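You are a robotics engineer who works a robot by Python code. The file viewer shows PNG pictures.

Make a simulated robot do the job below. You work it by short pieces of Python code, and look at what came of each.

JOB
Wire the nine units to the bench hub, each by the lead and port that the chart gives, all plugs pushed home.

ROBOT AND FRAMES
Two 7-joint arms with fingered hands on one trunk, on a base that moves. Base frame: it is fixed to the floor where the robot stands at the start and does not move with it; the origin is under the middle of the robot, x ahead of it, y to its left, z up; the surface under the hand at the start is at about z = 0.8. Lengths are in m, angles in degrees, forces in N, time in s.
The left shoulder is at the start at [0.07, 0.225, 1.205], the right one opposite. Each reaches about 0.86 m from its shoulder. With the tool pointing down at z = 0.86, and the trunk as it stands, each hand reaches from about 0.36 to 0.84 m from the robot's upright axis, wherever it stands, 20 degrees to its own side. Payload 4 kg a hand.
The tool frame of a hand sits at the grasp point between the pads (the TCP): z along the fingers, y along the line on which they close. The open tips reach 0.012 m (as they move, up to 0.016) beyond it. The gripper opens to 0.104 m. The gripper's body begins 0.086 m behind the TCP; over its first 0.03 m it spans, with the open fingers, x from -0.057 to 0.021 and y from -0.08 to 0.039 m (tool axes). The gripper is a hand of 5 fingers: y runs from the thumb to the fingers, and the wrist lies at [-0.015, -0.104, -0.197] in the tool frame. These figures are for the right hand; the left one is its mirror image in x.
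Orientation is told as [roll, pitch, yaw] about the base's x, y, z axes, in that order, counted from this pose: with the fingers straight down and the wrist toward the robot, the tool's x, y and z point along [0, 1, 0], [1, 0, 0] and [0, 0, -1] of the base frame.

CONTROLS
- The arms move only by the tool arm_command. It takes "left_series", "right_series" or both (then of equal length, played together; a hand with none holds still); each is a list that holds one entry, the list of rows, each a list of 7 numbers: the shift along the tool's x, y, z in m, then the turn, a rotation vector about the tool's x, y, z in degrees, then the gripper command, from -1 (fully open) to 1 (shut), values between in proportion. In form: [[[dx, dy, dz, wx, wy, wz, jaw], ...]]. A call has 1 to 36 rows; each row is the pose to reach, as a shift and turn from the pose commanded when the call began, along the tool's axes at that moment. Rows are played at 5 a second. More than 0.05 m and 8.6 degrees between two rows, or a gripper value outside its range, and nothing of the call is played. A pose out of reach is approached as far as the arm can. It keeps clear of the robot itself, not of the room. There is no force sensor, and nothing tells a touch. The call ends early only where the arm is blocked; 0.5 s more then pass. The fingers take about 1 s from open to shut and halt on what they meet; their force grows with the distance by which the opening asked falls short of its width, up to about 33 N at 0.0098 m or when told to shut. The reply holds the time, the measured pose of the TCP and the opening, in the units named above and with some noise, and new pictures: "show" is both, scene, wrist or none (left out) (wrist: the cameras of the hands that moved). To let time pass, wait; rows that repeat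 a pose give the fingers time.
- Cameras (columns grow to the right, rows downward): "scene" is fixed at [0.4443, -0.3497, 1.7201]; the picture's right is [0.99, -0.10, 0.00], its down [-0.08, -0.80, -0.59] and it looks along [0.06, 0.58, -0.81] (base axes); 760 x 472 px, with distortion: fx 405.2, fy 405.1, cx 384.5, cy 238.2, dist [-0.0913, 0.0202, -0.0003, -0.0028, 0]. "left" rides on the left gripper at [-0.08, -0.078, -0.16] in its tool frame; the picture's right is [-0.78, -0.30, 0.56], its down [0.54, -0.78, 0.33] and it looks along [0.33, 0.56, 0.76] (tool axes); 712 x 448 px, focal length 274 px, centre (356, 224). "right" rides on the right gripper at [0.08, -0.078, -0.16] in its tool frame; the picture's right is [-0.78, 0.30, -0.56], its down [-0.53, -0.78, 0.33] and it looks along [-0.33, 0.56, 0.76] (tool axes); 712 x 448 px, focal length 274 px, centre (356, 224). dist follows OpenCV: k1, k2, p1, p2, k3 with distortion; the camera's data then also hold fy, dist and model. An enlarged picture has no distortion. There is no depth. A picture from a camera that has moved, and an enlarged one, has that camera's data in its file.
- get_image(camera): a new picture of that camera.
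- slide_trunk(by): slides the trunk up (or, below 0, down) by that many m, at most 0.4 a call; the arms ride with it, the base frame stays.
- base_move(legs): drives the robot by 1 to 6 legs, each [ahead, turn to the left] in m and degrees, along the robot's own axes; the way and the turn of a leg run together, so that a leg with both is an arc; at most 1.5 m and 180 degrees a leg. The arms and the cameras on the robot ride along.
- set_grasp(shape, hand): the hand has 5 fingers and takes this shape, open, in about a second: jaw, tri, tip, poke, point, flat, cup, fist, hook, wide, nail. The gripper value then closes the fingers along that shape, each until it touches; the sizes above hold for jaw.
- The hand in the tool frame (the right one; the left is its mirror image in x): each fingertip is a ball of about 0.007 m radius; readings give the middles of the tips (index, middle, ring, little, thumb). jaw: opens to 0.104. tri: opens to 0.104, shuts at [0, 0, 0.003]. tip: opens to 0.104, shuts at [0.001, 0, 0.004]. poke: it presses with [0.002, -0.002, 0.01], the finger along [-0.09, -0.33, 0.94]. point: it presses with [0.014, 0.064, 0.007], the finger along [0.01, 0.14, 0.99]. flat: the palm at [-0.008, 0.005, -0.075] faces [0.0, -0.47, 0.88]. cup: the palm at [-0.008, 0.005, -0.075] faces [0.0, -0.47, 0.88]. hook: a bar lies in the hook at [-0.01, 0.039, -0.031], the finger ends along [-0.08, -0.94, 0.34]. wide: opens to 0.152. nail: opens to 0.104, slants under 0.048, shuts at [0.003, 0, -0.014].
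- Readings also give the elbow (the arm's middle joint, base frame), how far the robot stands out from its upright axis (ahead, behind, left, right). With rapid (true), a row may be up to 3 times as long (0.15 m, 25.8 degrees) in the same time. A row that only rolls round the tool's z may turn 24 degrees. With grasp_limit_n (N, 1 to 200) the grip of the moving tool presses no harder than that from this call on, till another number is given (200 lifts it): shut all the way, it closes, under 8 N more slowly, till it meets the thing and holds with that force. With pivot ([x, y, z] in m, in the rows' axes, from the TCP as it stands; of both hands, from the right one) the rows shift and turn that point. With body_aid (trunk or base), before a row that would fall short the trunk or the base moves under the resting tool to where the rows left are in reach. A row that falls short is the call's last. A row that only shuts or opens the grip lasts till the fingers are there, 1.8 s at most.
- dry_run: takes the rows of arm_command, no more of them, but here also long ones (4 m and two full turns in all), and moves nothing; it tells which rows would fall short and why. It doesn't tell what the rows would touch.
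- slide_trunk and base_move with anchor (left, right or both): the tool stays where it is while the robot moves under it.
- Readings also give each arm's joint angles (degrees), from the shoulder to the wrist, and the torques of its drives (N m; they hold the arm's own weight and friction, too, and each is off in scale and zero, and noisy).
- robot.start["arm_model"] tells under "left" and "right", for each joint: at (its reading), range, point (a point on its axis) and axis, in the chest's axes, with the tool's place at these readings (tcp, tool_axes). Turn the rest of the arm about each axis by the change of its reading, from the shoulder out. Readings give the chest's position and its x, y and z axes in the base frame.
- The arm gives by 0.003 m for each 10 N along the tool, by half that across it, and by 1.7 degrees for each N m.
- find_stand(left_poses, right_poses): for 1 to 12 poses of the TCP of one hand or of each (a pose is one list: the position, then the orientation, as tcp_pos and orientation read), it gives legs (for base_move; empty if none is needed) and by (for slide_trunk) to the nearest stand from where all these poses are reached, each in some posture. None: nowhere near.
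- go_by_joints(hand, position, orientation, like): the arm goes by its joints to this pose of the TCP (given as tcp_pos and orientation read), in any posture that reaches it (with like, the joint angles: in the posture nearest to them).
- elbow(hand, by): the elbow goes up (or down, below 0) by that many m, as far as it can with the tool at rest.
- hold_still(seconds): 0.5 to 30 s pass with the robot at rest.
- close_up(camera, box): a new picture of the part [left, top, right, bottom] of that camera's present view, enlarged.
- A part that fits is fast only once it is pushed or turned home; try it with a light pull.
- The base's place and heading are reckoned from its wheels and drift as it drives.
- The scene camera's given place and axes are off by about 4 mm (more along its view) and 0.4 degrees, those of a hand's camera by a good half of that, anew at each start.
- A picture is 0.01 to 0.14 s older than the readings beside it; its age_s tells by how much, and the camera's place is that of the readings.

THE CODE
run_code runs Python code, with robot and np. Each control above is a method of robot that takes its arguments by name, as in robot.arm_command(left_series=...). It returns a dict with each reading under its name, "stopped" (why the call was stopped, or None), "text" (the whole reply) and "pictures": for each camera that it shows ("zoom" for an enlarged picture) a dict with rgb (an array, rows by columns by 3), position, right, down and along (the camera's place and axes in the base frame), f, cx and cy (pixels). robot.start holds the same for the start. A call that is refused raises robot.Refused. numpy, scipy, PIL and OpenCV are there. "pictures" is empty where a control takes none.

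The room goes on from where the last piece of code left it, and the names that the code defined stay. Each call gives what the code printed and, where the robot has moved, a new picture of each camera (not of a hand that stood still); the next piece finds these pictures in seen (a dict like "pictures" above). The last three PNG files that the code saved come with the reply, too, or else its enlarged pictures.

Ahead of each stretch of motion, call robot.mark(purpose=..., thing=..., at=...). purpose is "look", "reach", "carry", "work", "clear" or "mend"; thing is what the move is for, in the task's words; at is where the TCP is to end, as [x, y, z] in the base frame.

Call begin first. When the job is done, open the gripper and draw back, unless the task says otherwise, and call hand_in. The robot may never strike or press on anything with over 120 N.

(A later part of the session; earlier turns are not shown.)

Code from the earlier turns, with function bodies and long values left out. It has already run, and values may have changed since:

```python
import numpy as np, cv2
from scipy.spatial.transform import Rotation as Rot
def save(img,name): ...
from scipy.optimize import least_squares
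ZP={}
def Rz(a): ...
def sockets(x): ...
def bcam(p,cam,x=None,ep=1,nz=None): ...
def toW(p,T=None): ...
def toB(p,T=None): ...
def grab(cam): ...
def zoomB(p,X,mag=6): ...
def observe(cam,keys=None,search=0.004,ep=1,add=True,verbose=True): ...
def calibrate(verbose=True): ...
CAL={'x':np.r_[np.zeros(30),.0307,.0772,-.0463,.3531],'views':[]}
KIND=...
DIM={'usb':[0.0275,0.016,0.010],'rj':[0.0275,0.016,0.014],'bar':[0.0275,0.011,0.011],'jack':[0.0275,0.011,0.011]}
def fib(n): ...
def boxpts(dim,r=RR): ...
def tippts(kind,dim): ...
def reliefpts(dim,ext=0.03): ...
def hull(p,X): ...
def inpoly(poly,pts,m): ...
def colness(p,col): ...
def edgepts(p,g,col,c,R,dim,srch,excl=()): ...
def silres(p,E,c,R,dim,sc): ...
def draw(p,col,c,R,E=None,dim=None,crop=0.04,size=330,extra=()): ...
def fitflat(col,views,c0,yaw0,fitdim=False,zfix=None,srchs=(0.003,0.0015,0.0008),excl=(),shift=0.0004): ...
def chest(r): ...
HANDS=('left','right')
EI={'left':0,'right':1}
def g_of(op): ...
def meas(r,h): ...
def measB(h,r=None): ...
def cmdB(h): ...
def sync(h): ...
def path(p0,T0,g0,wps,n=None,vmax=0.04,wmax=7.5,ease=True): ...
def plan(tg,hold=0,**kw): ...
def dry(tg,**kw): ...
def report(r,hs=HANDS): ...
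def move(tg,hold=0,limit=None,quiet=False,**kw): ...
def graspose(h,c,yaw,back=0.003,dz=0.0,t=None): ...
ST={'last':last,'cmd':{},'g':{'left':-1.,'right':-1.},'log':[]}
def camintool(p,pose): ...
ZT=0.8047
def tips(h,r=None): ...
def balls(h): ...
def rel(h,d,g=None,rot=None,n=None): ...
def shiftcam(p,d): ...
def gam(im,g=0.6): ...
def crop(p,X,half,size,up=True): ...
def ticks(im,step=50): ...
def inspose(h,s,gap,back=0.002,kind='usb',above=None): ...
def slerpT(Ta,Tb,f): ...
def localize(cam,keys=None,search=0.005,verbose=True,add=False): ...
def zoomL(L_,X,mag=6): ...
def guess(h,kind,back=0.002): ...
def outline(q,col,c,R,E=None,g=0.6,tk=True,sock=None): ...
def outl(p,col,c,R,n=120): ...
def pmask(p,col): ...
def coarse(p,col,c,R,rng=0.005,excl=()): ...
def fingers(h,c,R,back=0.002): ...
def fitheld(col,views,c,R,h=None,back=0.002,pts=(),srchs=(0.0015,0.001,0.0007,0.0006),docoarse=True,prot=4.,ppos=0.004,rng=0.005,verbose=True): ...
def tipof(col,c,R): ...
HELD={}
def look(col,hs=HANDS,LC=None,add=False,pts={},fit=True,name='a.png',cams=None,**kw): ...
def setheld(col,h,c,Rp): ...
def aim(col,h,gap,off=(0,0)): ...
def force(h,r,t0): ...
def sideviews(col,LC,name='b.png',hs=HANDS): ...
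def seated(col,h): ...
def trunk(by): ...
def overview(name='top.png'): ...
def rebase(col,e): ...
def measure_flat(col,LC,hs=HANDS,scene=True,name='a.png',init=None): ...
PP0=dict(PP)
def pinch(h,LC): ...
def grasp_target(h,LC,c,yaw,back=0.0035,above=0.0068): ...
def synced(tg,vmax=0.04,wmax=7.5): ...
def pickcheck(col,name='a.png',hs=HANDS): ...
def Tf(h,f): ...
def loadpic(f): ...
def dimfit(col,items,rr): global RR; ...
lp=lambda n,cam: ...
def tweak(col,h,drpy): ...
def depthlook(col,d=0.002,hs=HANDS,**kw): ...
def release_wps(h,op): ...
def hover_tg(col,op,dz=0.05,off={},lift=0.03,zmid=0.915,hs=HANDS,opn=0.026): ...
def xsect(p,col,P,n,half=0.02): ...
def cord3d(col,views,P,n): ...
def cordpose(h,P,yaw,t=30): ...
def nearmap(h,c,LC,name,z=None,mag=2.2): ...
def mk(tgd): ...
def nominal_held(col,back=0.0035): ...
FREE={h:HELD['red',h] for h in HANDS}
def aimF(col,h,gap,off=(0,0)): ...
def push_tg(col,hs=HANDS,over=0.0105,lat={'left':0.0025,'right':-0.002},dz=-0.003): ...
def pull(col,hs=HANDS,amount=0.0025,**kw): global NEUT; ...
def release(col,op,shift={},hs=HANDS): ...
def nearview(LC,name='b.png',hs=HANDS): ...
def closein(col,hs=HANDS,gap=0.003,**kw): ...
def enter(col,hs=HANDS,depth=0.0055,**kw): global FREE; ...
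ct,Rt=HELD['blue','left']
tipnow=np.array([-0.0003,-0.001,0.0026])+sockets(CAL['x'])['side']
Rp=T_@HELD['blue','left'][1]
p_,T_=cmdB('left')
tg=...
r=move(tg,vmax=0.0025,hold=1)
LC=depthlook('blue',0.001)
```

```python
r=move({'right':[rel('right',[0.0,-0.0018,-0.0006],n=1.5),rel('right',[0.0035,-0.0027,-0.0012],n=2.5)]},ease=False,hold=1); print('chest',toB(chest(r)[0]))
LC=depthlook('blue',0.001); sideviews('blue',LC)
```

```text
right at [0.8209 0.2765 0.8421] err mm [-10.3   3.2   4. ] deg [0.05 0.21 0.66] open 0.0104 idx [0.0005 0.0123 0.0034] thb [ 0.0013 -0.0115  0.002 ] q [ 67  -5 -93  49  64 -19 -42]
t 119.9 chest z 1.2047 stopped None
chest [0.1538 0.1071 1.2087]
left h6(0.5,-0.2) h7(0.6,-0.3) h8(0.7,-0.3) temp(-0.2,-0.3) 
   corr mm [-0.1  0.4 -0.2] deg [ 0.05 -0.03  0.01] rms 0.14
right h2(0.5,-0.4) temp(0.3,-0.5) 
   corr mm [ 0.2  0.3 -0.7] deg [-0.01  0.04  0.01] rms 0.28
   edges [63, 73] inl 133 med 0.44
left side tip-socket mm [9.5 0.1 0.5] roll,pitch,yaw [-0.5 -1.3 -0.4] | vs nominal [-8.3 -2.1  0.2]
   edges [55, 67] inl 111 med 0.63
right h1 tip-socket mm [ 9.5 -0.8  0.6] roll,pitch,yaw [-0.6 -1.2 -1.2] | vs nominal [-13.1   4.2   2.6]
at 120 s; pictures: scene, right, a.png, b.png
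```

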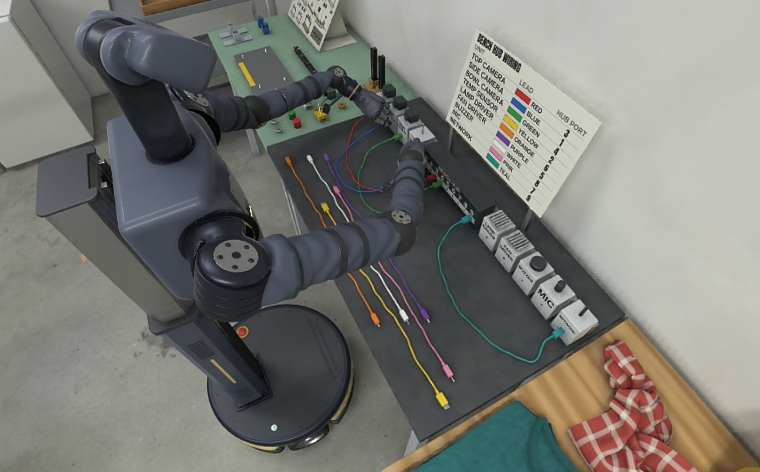

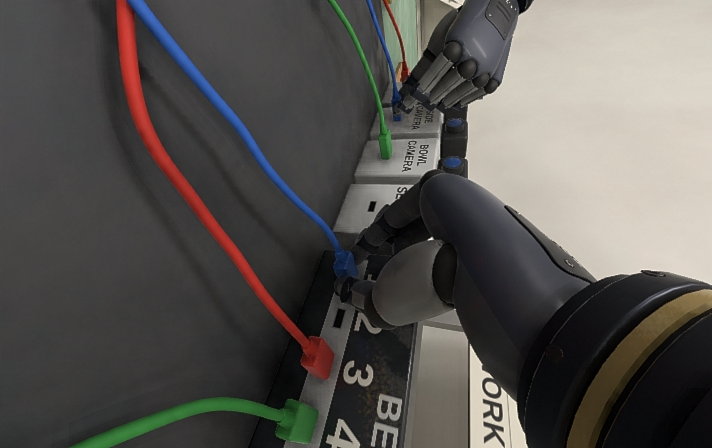

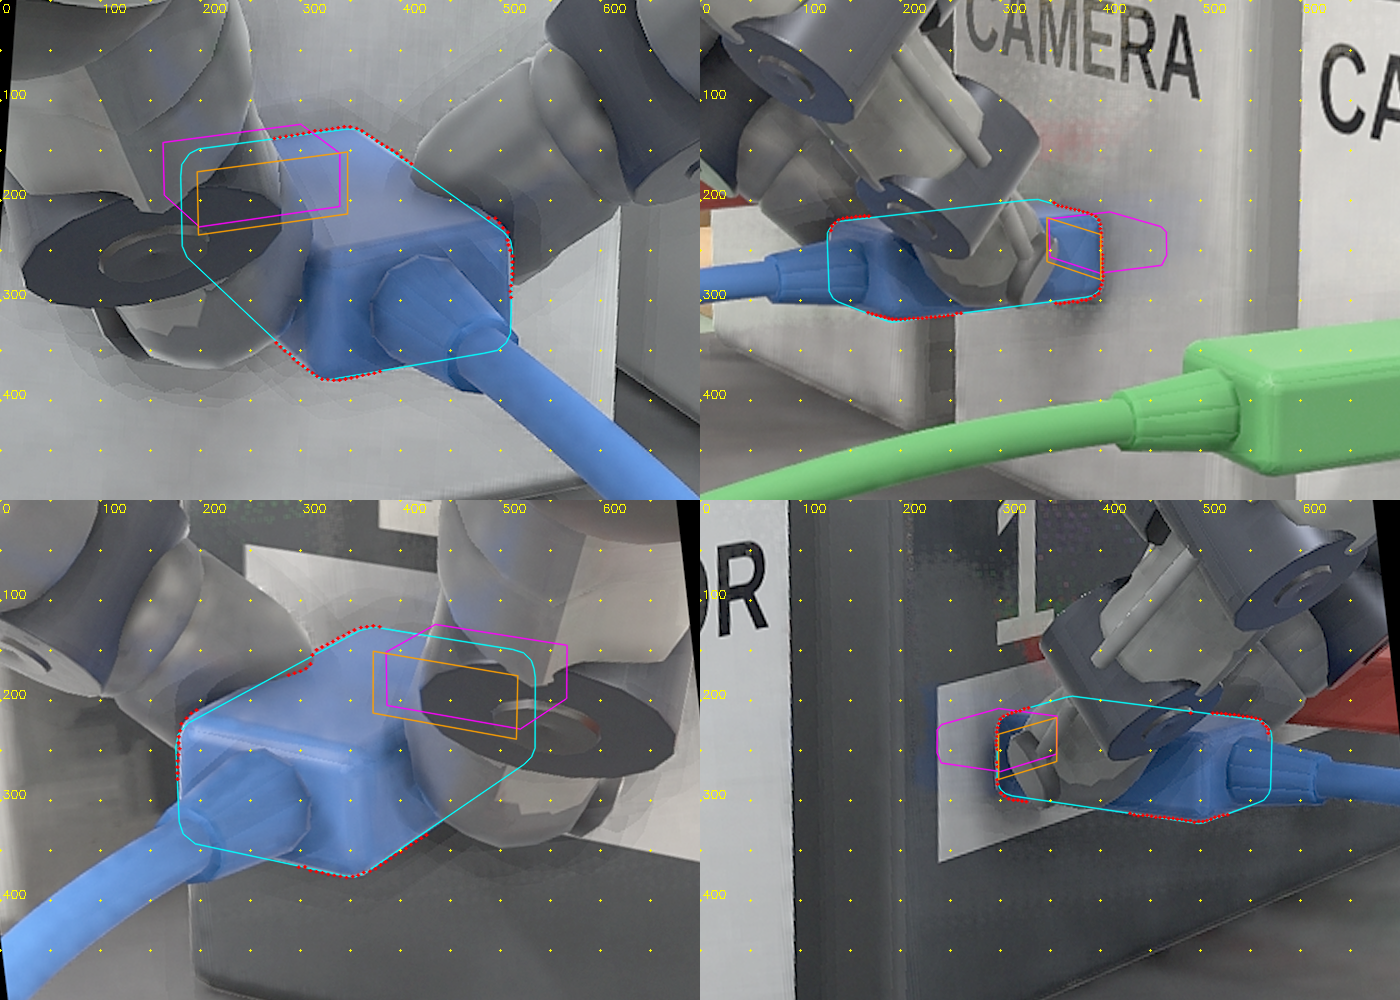

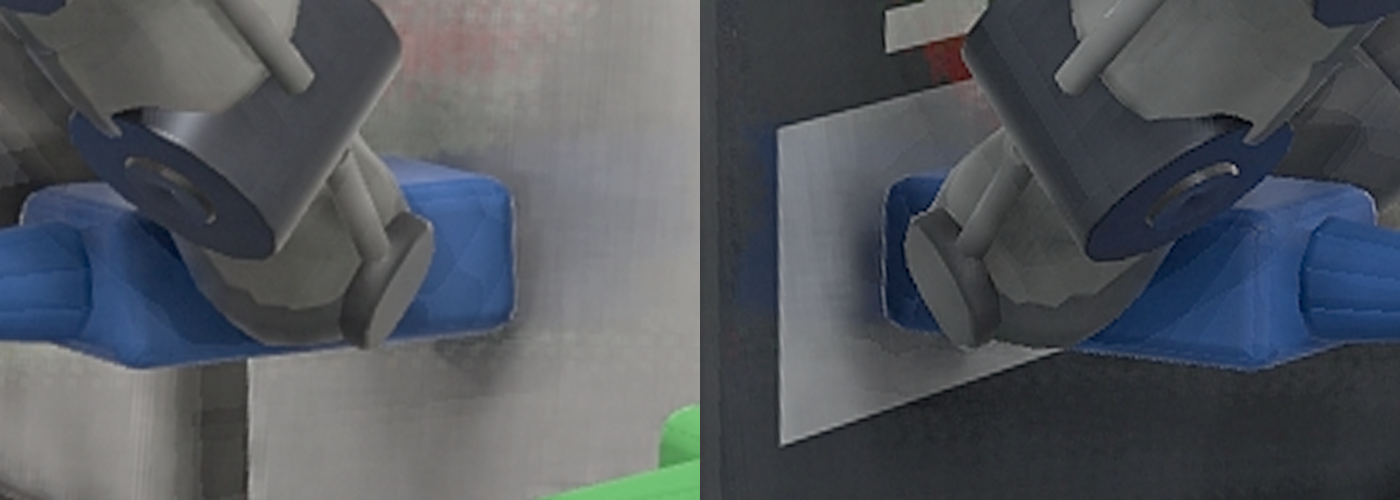

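```python
import inspect,glob,os
LC=pull('blue')
```

```text
left at [0.8157 0.5125 0.8409] err mm [ 1.3  0.3 -0.7] deg [ 0.13  0.01 -0.17] open 0.0148 idx [-0.0023  0.0121  0.0022] thb [ 0.0003 -0.0123  0.0021] q [  33   41  -13   55   96  -65 -125]
right at [0.8181 0.2794 0.8426] err mm [ 2.   1.8 -0. ] deg [-0.05  0.21 -0.14] open 0.0098 idx [0.0005 0.0123 0.0034] thb [-0.0017 -0.0117  0.0016] q [ 66  -4 -92  53  55 -21 -35]
t 121.4 chest z 1.204 stopped None
left h6(3.5,0.5) h7(3.7,0.6) h8(4.0,0.6) temp(1.6,0.2) 
   corr mm [-0.1 -0.5 -0.1] deg [0.08 0.02 0.05] rms 0.14
right h2(0.2,-0.7) temp(0.4,-0.7) 
   corr mm [0.4 0.2 0.1] deg [-0.03  0.04 -0.02] rms 0.09
   edges [64, 70] inl 137 med 0.34
left side tip-socket mm [9.4 0.3 0.4] roll,pitch,yaw [-0.  -2.5  0.3] | vs nominal [ 3.6 -0.4 -1.6]
   edges [59, 72] inl 120 med 0.44
right h1 tip-socket mm [ 9.4 -0.1  0.2] roll,pitch,yaw [-1.4  0.2  1.2] | vs nominal [ 1.8 -0.4 -1.7]
at 121 s; pictures: scene, a.png, b.png
```

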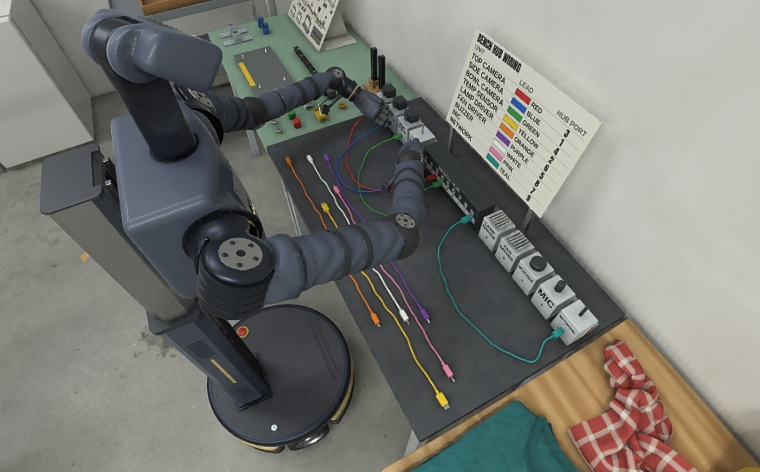

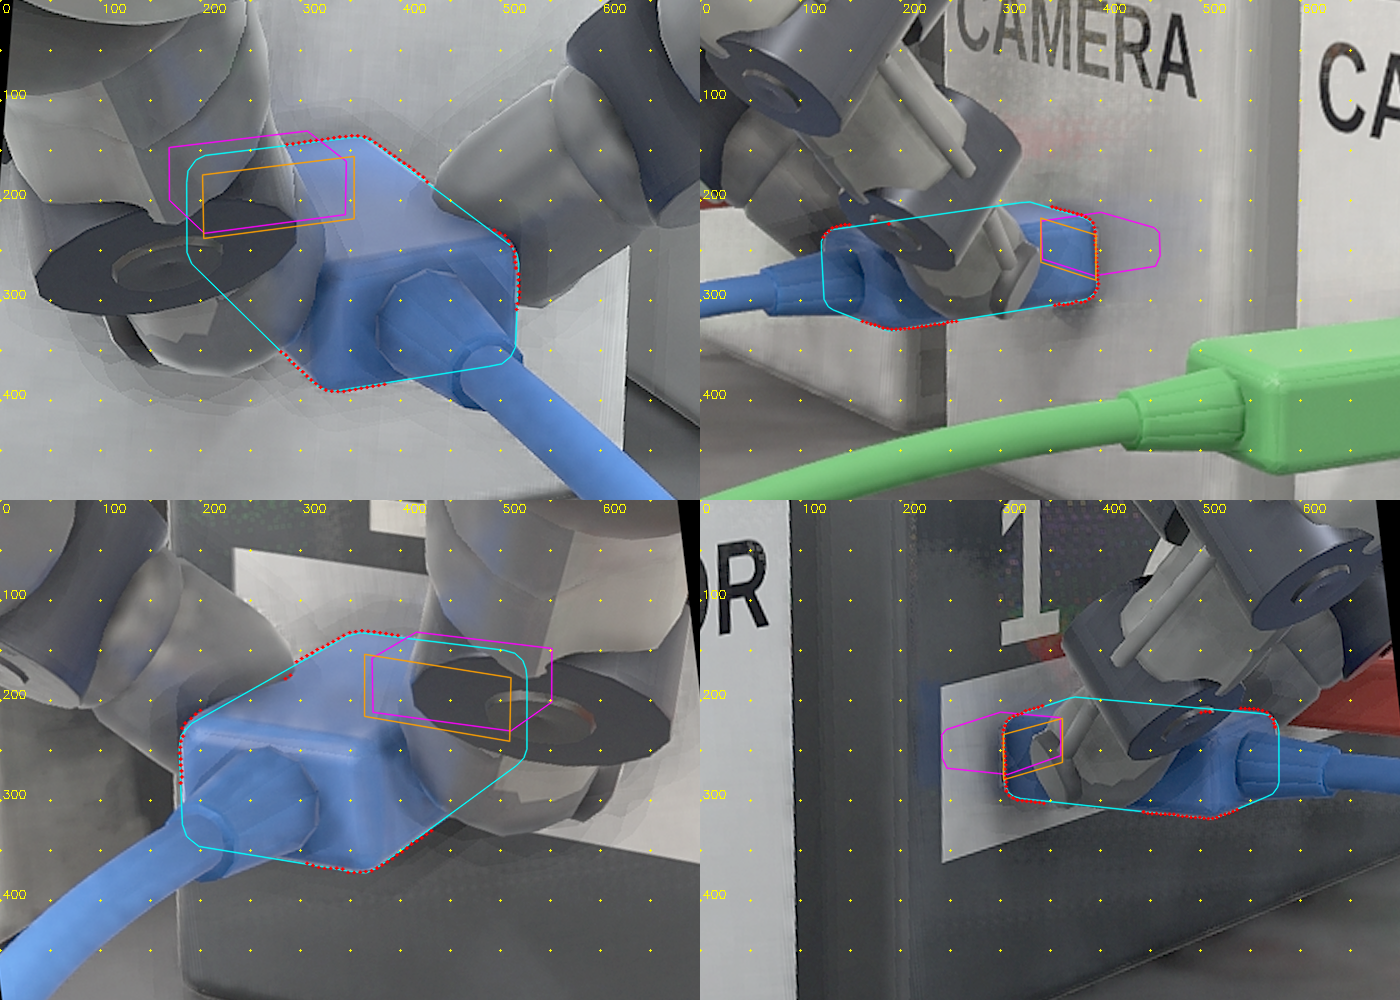

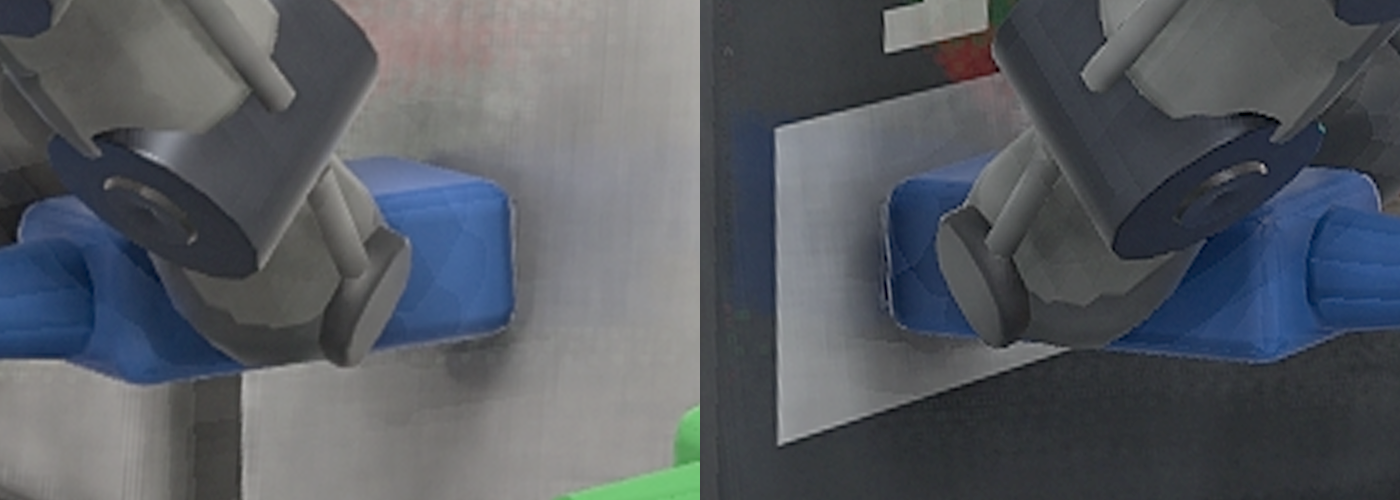

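```python
r=release('blue',0.026); report(r); overview()
```

```text
left at [0.8185 0.511  0.8397] err mm [ 1.1 -1.2 -1.4] deg [ 0.23  0.02 -0.27] open 0.0247 idx [-0.0016  0.0167  0.0038] thb [-0.0001 -0.0178  0.0022] q [  34   41  -13   54   96  -65 -126]
right at [0.8195 0.2772 0.8424] err mm [ 0.4 -0.4  0.3] deg [ 0.06  0.11 -0.05] open 0.0246 idx [0.0006 0.0182 0.0041] thb [-0.0003 -0.0198  0.002 ] q [ 66  -4 -92  52  57 -21 -36]
t 122.5 chest z 1.2047 stopped None
at 122 s; pictures: scene, right, left, top.png
```

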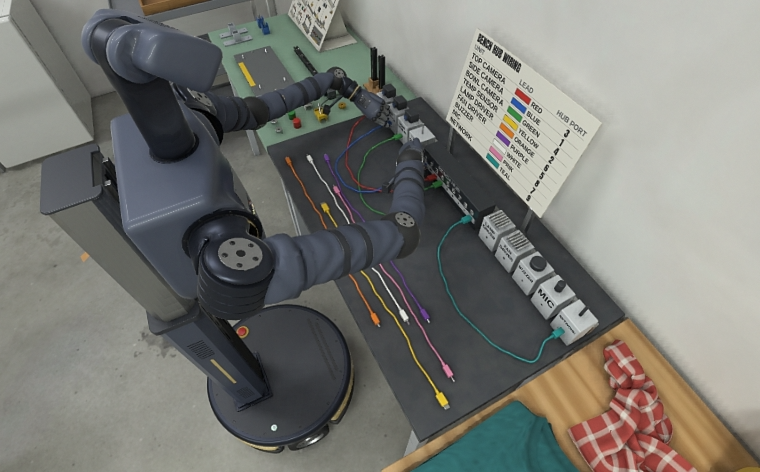

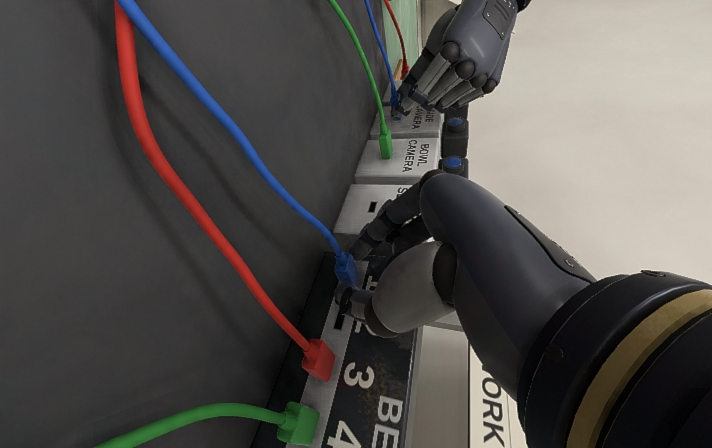

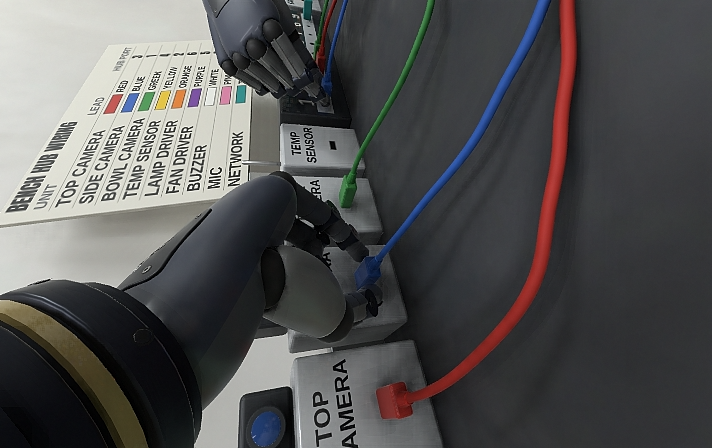

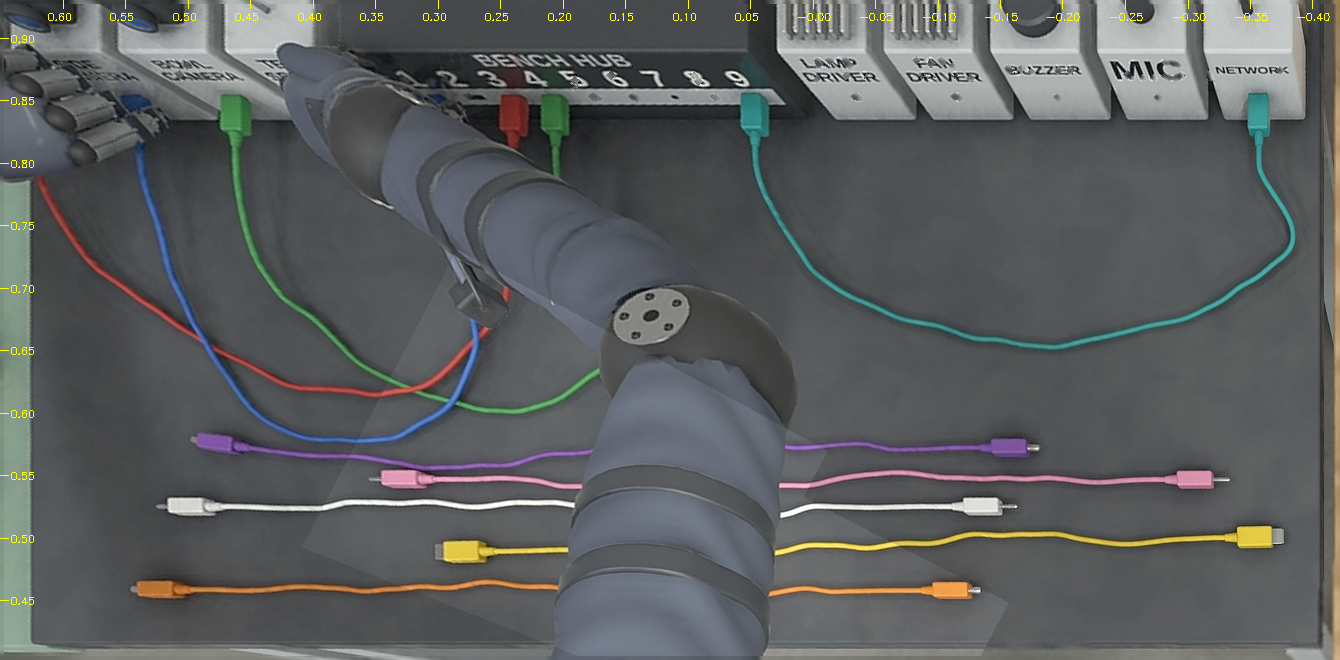

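```python
col='purple'; DIM_now=DIM['bar']
print([rebase(col,e) for e in (0,1)])
PP0_old=dict(PP0)
tg=hover_tg(col,0.026,dz=0.04,opn=0.022)
d=dry(tg)
print(ST['last']['text'])
```

```text
[(array([0.5754, 0.4727, 0.8107]), np.float64(89.769958270428)), (array([ 0.5709, -0.1596,  0.8107]), np.float64(-90.67471367349852))]
18 rows; every row is in reach
left fingertips at the last pose, as now bent (base frame): [[0.382, 0.66, 0.846], [0.376, 0.62, 0.899], [0.373, 0.627, 0.916], [0.37, 0.632, 0.927], [0.35, 0.647, 0.848]]
right fingertips at the last pose, as now bent (base frame): [[0.611, 0.077, 0.847], [0.577, 0.1, 0.897], [0.577, 0.092, 0.914], [0.578, 0.086, 0.925], [0.573, 0.063, 0.849]]
clock: 122.5
left_tcp_pos: [0.5774, 0.7821, 0.8359]
left_orientation: [41.1, -5.9, -65.0]
left_opening: 0.0247
left_shape: tip
left_fingertips: [[-0.0016, 0.0167, 0.0038], [0.0079, -0.0022, -0.0586], [0.0249, -0.0042, -0.0663], [0.0367, -0.0052, -0.071], [-0.0001, -0.0178, 0.0022]]
left_joint angles: [34.1, 40.8, -13.2, 54.1, 95.7, -65.1, -125.6]
left_joint torques: [15.18, 9.47, 4.89, 4.93, 0.89, 0.29, 0.02]
left_elbow: [0.1715, 0.6546, 1.0055]
right_tcp_pos: [0.6642, 0.565, 0.8385]
right_orientation: [-41.5, -3.3, 112.9]
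right_opening: 0.0246
right_shape: tip
right_fingertips: [[0.0006, 0.0182, 0.0041], [-0.0076, -0.0032, -0.0553], [-0.024, -0.0059, -0.0629], [-0.0372, -0.0072, -0.0679], [-0.0003, -0.0198, 0.002]]
right_joint angles: [66.5, -3.9, -92.0, 52.0, 56.7, -20.7, -36.0]
right_joint torques: [24.69, -4.26, 7.63, 1.35, -0.01, 1.22, -0.05]
right_elbow: [0.5216, 0.1263, 1.0731]
left joints allow a turn about the tool's z of: [100.0, -70.0]
right joints allow a turn about the tool's z of: [40.0, -40.0]
trunk travel left (down, up): [-0.7, 0.24]
robot x, y, heading: [0.1142, 0.1639, 20.7]
stands out: [0.674, 0.27, 0.589, 0.308]
chest position: [0.1131, 0.1651, 1.2047]
chest axes: [[0.9357, 0.3529, -0.0003], [-0.3529, 0.9357, -0.0001], [0.0002, 0.0002, 1.0]]
at 122 s; pictures: scene
```

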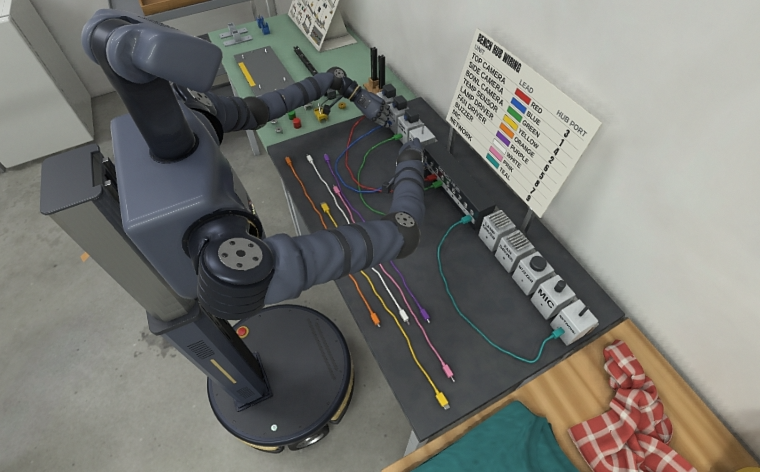

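```python
gs=grab('scene'); ims=[]; NOW={}
def scene_fit(col,yaws={}):
    gs=grab('scene'); ims=[]
    for h in HANDS:
        c0,yaw=NOW.get((col,h)) or rebase(col,EI[h]); yaw=yaws.get(h,yaw); z=zoomB(gs,c0,6)
        x,im,n=fitflat(col,[z],c0,yaw,zfix=c0[2],srchs=(0.004,0.003,0.002,0.0015),shift=0.00005)
        print(h,x[:3].round(4),np.degrees(x[3]).round(1),n,'was',c0.round(4),yaw); NOW[col,h]=(x[:3].copy(),np.degrees(x[3])); ims+=im
    save(np.hstack(ims),'a.png')
scene_fit(col,{'left':82})
def hover_tg(col,op,dz=0.05,off={},lift=0.03,zmid=0.915,hs=HANDS,opn=0.026):
    tg={}
    for h in hs:
        p0,T0=cmdB(h); p1,T1=graspose(h,*(NOW.get((col,h)) or rebase(col,EI[h]))); p1=p1+[0,0,dz]+off.get(h,0)
        tg[h]=[(p0+[-0.013,0,lift],T0,g_of(op[h] if isinstance(op,dict) else op),2),((p0+p1)/2*[1,1,0]+[-0.015,0,zmid],slerpT(T0,T1,0.5),g_of(opn)),(p1,T1,g_of(opn))]
    return synced(tg)
tg=hover_tg(col,0.026,dz=0.04,opn=0.022)
t2={h:tg[h]+[(*graspose(h,*NOW[col,h]),None)] for h in HANDS}
d=dry(t2)
```

```text
left [0.575  0.471  0.8107] 82.0 [46] was [0.5754 0.4727 0.8107] 82
right [ 0.5717 -0.1592  0.8107] -90.3 [62] was [ 0.5709 -0.1596  0.8107] -90.67471367349852
20 rows; every row is in reach
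left fingertips at the last pose, as now bent (base frame): [[0.383, 0.656, 0.806], [0.372, 0.617, 0.859], [0.369, 0.625, 0.876], [0.366, 0.63, 0.887], [0.349, 0.648, 0.808]]
right fingertips at the last pose, as now bent (base frame): [[0.611, 0.077, 0.807], [0.577, 0.101, 0.857], [0.577, 0.092, 0.874], [0.579, 0.087, 0.885], [0.574, 0.063, 0.809]]
at 122 s; pictures: scene, a.png
```

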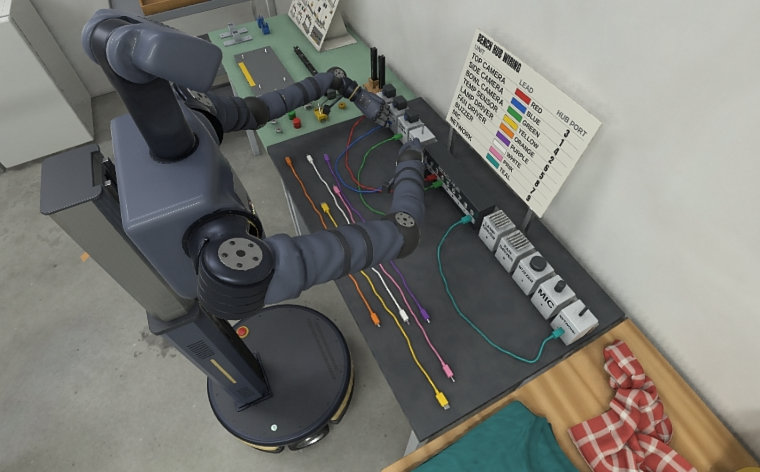

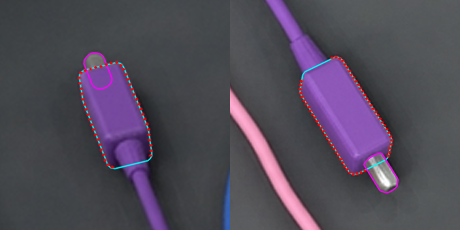

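```python
robot.mark(purpose='reach',thing='purple lead plugs',at=list(toW(graspose('right',*NOW[col,'right'])[0])))
r=move(tg,hold=1)
LC={h:localize(h,add=True,search=0.006) for h in HANDS}
FL=measure_flat(col,LC,scene=False,init={h:NOW[col,h] for h in HANDS})
for h in HANDS: nearmap(h,FL[h][0],LC,'n_%s.png'%h)
```

```text
left at [0.5729 0.4657 0.8524] err mm [-1.4 -0.3 -1.5] deg [-0.08  0.31  0.19] open 0.0221 idx [-0.0004  0.0187  0.004 ] thb [ 0.0007 -0.0195  0.0034] q [-14  24  -6 132 -19 -79  -5]
right at [ 0.5697 -0.1543  0.855 ] err mm [-2.  -0.1  1. ] deg [ 0.08 -0.2   0.18] open 0.0212 idx [0.0006 0.0182 0.0041] thb [ 0.0001 -0.0196  0.0028] q [  33   42  -71  127   -7 -114   46]
t 126.7 chest z 1.2033 stopped None
left temp(-0.1,0.1) 
   corr mm [0. 0. 0.] deg [-0.01  0.01  0.  ] rms 0.01
right fan(0.9,-0.3) buz(0.9,-0.2) mic(0.9,-0.1) 
   corr mm [0.3 0.2 0.4] deg [-0.04 -0.01  0.07] rms 0.23
left purple own view [0.5767 0.4748 0.8082] yaw 82.4 vs scene [ 1.7  3.8 -2.5] [133]
right purple own view [ 0.5728 -0.1607  0.8079] yaw -90.7 vs scene [ 1.1 -1.4 -2.8] [133]
at 127 s; pictures: scene, right, left, a.png, n_left.png, n_right.png
```

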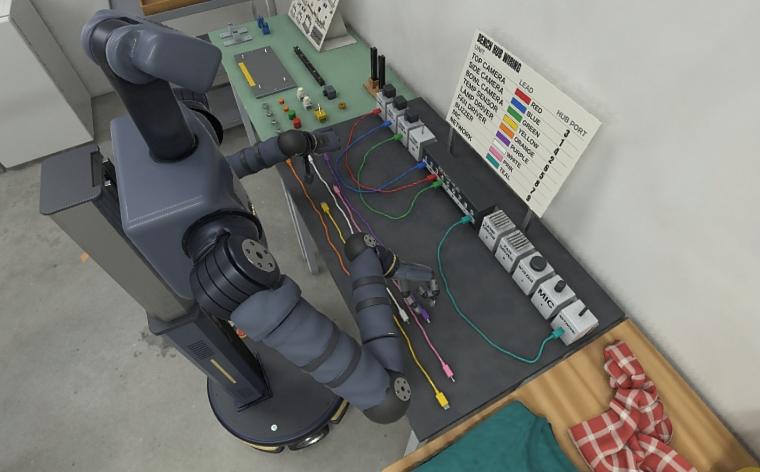

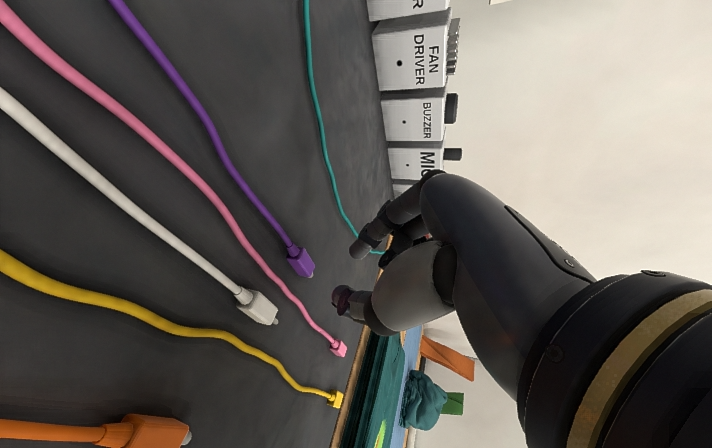

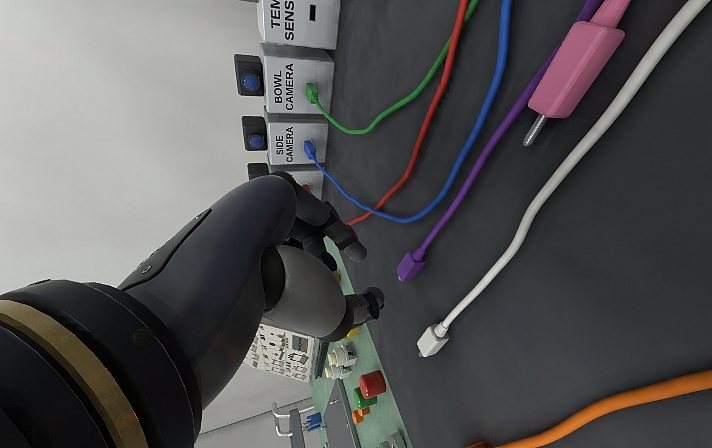

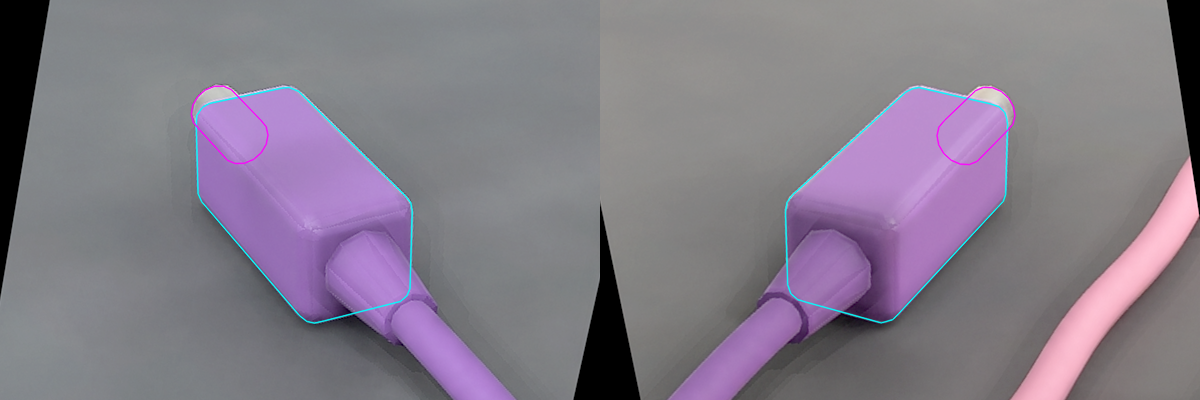

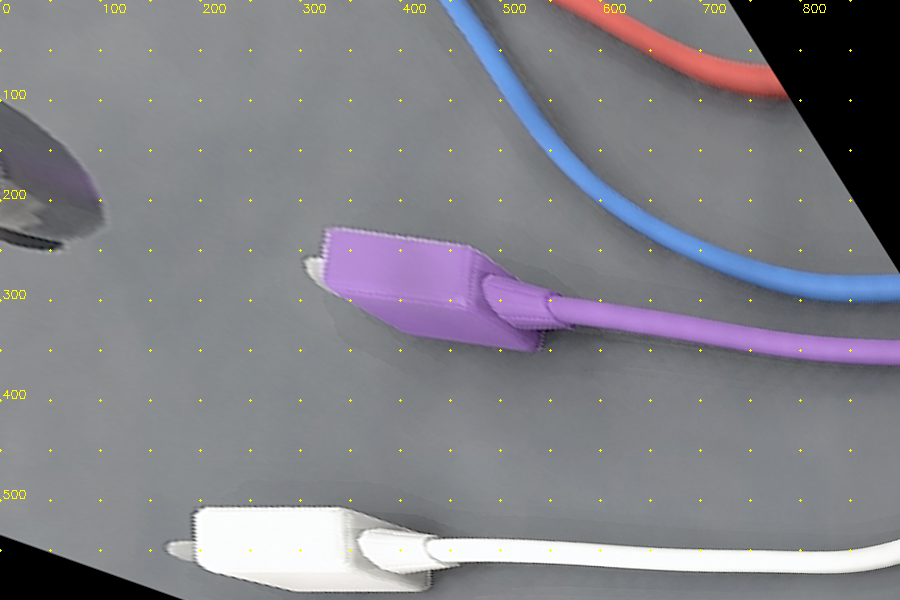

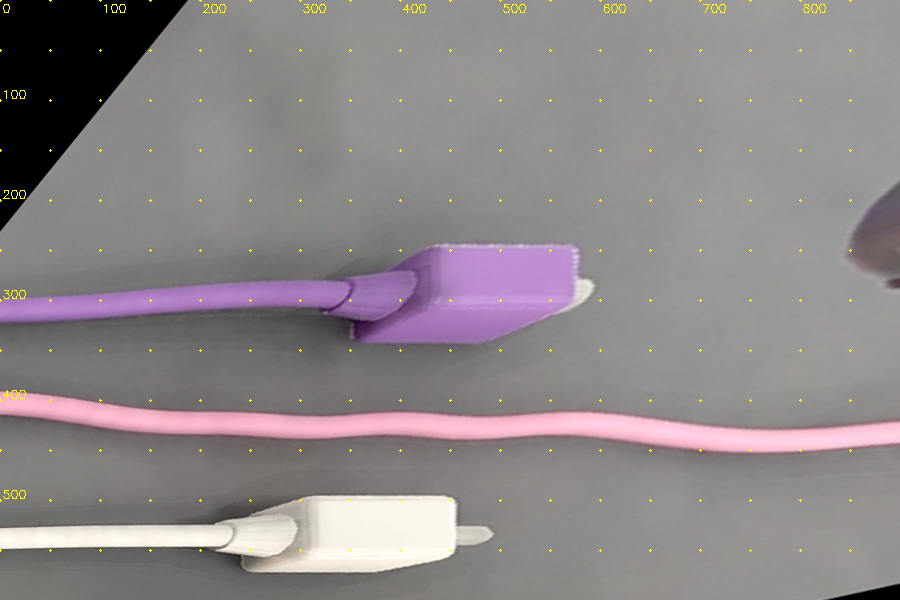

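```python
def fitmat(col,views,c0,yaw0,fitdim=False,srchs=(0.002,0.0012,0.0008,0.0007),sz=0.0004):
    """plug lying on the mat; views[i] gets own in-plane shift"""
    gs=[colness(p,col) for p in views]; dim=np.array(DIM[KIND[col]]); x=np.r_[c0[:2],0,np.radians(yaw0),dim]
    cen=lambda x:np.array([x[0],x[1],ZT+x[2]+x[6]/2])
    for s in srchs:
        R=Rot.from_euler('z',x[3]).as_matrix(); Es=[edgepts(p,g,col,cen(x),R,x[4:7],s) for p,g in zip(views,gs)]
        def res(x):
            R=Rot.from_euler('z',x[3]).as_matrix()
            return np.r_[np.concatenate([silres(p,E,cen(x),R,x[4:7],sc)/(0.0001+0.25/sc) for p,(E,sc) in zip(views,Es)]),(x[4:7]-dim)/(0.003 if fitdim else 1e-6),[x[2]/sz]*10]
        sol=least_squares(res,x,x_scale=np.r_[[1e-3]*3,.02,[1e-3]*3],loss='soft_l1'); x=sol.x
    return cen(x),np.degrees(x[3]),x[4:7],x[2],np.sqrt((sol.fun**2).mean())
for h in HANDS:
    z=zoomL(LC[h],FL[h][0],6); print(h,fitmat(col,[z],NOW[col,h][0]*[1,1,1]+[0.0005,0,0],FL[h][1],True,srchs=(0.003,0.002,0.0012,0.0008,0.0007)))
gs=grab('scene')
for c_,h in (('purple','right'),('pink','right'),('orange','right'),('orange','left'),('yellow','right')):
    c0,yaw=rebase(c_,EI[h]); z=bcam(ZP[c_,'LR'[EI[h]],'s'],'scene'); print(c_,h,fitmat(c_,[z],c0,yaw,True,srchs=(0.003,0.002,0.0015)))
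```

```text
left (array([0.5745, 0.4713, 0.8106]), np.float64(82.27847416494629), array([0.0278, 0.0117, 0.0117]), np.float64(-6.080400176999766e-07), np.float64(0.20434527886880363))
right (array([ 0.5708, -0.1567,  0.8105]), np.float64(-90.51392208894308), array([0.0279, 0.0116, 0.0116]), np.float64(-4.7349676109837917e-07), np.float64(0.3190506457469181))
purple right (array([ 0.5717, -0.1591,  0.8107]), np.float64(-90.15031908860557), array([0.0279, 0.012 , 0.012 ]), np.float64(4.598093323914424e-08), np.float64(0.19690690734305982))
pink right (array([ 0.546 , -0.3066,  0.811 ]), np.float64(-89.46757460080417), array([0.0281, 0.0121, 0.0127]), np.float64(1.1469500822210634e-07), np.float64(0.2750634849199415))
orange right (array([ 0.4578, -0.1126,  0.8111]), np.float64(-89.42011516535489), array([0.0277, 0.012 , 0.0129]), np.float64(5.799458447675424e-08), np.float64(0.34060518591786965))
orange left (array([0.4586, 0.5185, 0.811 ]), np.float64(90.4381440234539), array([0.0273, 0.012 , 0.0125]), np.float64(3.051122262646551e-08), np.float64(0.28833177188593917))
yellow right (array([ 0.5005, -0.354 ,  0.8097]), np.float64(-88.98421239281524), array([0.028 , 0.016 , 0.0099]), np.float64(4.7613889471422996e-08), np.float64(0.2628211632148238))
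at 127 s; pictures: 1265_zoom.png, 1266_zoom.png
```

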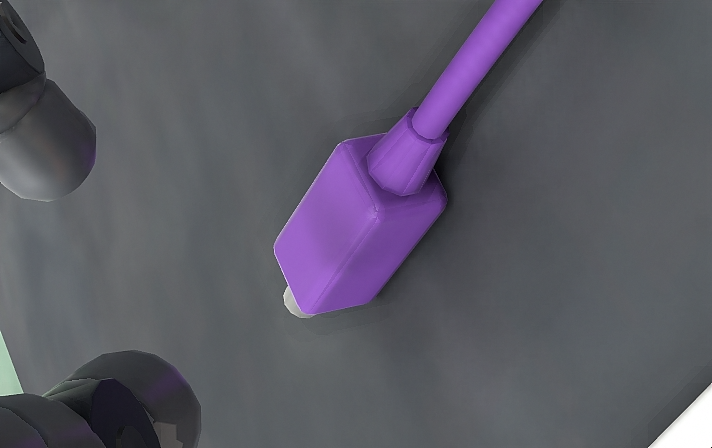

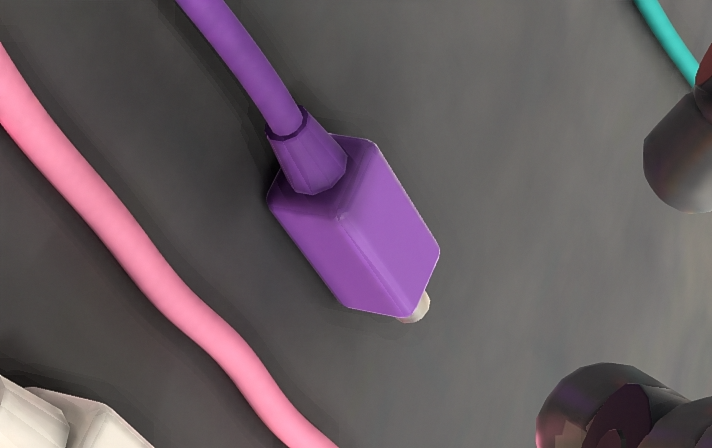

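```python
DIM['bar']=[0.028,0.0118,0.0118]; DIM_now=DIM['bar']
FL={'left':(np.array([0.5748,0.4718,ZT+0.0059]),82.3),'right':(np.array([0.5712,-0.1578,ZT+0.0059]),-90.5)}
GT={h:grasp_target(h,LC,*FL[h],back=0.0035,above=0.0073) for h in HANDS}
for h in HANDS: print(h,GT[h][0].round(4),graspose(h,*FL[h])[0].round(4))
offs={'left':np.array([0,0,0]),'right':np.array([0.0008,0,0])}
tg={h:[(GT[h][0]+offs[h]+[0,0,0.014],GT[h][1],g_of(0.020 if h=='left' else 0.0185)),(GT[h][0]+offs[h],GT[h][1],None if 0 else g_of(0.020 if h=='left' else 0.0185),2)] for h in HANDS}
r=move(tg,vmax=0.015,hold=1)
LC={h:localize(h,add=True,search=0.006) for h in HANDS}
for h in HANDS:
    z=zoomL(LC[h],FL[h][0],6); print(h,'pinch',pinch(h,LC).round(4),'plug',FL[h][0])
nearview(LC)
```

```text
left [0.5752 0.465  0.8162] [0.5741 0.4668 0.8139]
right [ 0.573  -0.1513  0.8143] [ 0.5712 -0.1528  0.8139]
left at [0.5752 0.4653 0.8162] err mm [0.1 0.3 0. ] deg [-0.19  0.23 -0.24] open 0.0201 idx [0.0002 0.0163 0.0041] thb [-0.0004 -0.0171  0.0028] q [-16  23  -7 126 -22 -73  -1]
right at [ 0.5742 -0.1504  0.8145] err mm [0.4 0.9 0.2] deg [ 0.08 -0.2  -0.04] open 0.0164 idx [0.0005 0.0158 0.0037] thb [ 0.0007 -0.0176  0.0031] q [  31   40  -72  121  -11 -109   48]
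t 127.9 chest z 1.2033 stopped None
left temp(0.2,0.2) 
   corr mm [ 0.1 -0.1 -0. ] deg [0.01 0.02 0.02] rms 0.02
right fan(1.0,0.6) buz(1.0,0.6) mic(1.1,0.7) 
   corr mm [-0.1  0.3  0.5] deg [-0.06 -0.06  0.  ] rms 0.16
left pinch [0.5743 0.4677 0.8131] plug [0.5748 0.4718 0.8106]
right pinch [ 0.5742 -0.1535  0.8121] plug [ 0.5712 -0.1578  0.8106]
at 128 s; pictures: scene, right, left, b.png
```

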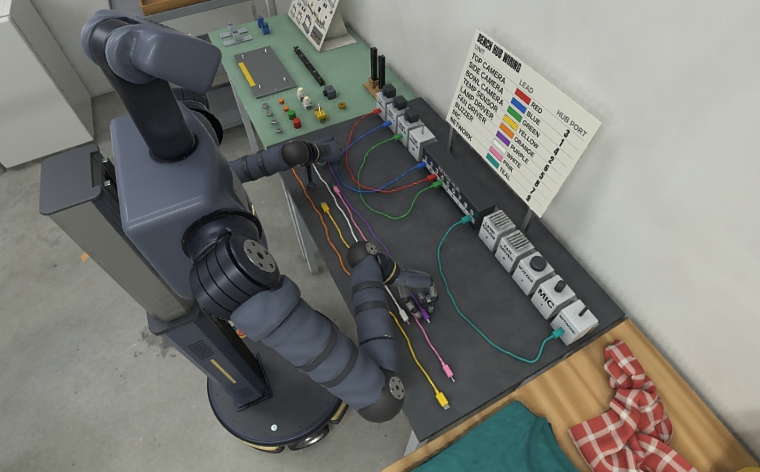

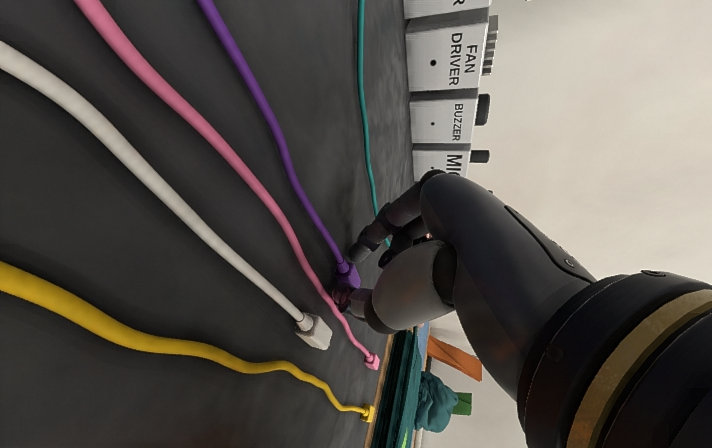

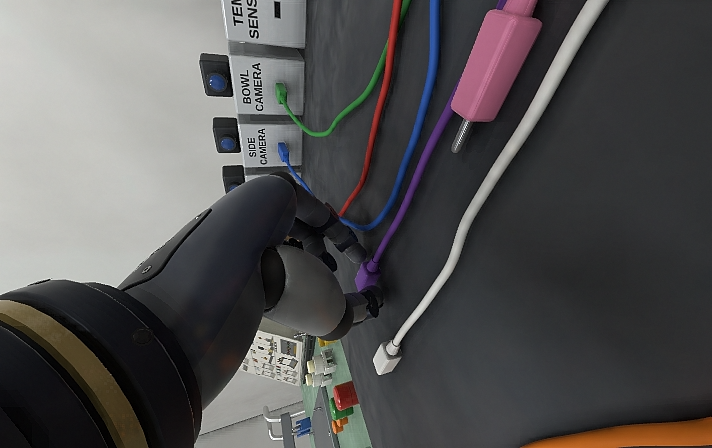

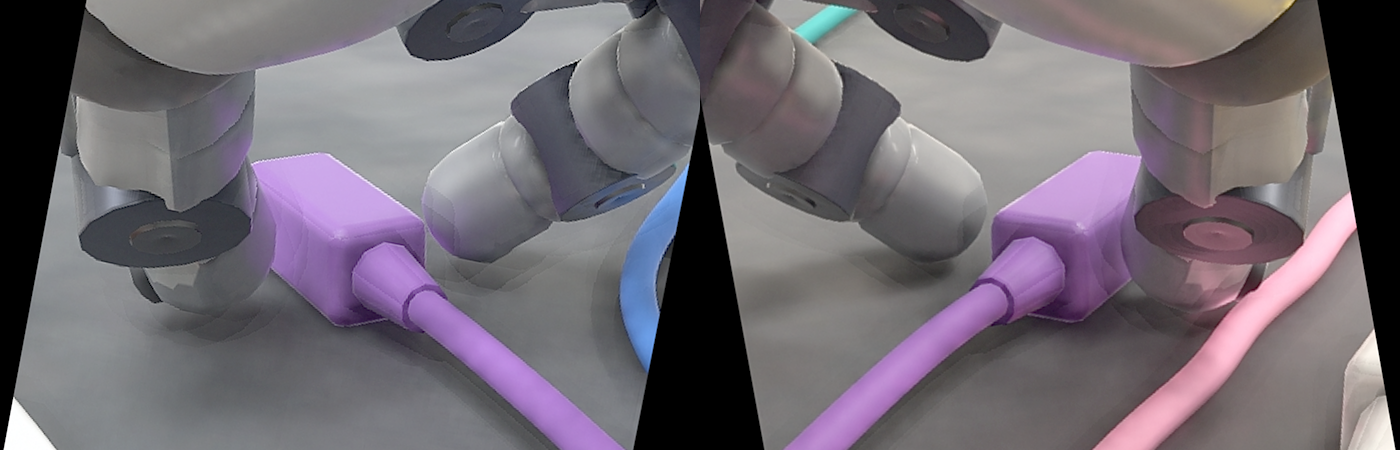

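```python
d={'left':[0.0003,0.0005,-0.0012],'right':[-0.0018,-0.0005,-0.0003]}
r=move({h:[rel(h,d[h],g_of(0.0155),n=1),rel(h,d[h],1.,n=1)] for h in HANDS},hold=2,limit=22,ease=False)
pickcheck(col)
```

```text
left at [0.5757 0.4678 0.8154] err mm [0.2 2.3 0.4] deg [-0.11  0.12 -0.24] open 0.0118 idx [-0.0006  0.0097  0.003 ] thb [ 0.0005 -0.0121  0.002 ] q [-16  23  -7 126 -22 -72  -1]
right at [ 0.5718 -0.1507  0.8155] err mm [-0.2  1.1  1.5] deg [-0.02 -0.5  -0.04] open 0.0034 idx [0.0003 0.01   0.0051] thb [-0.0001 -0.011   0.0033] q [  30   41  -73  121  -11 -110   48]
t 129.8 chest z 1.2032 stopped None
at 130 s; pictures: scene, right, left, a.png
```

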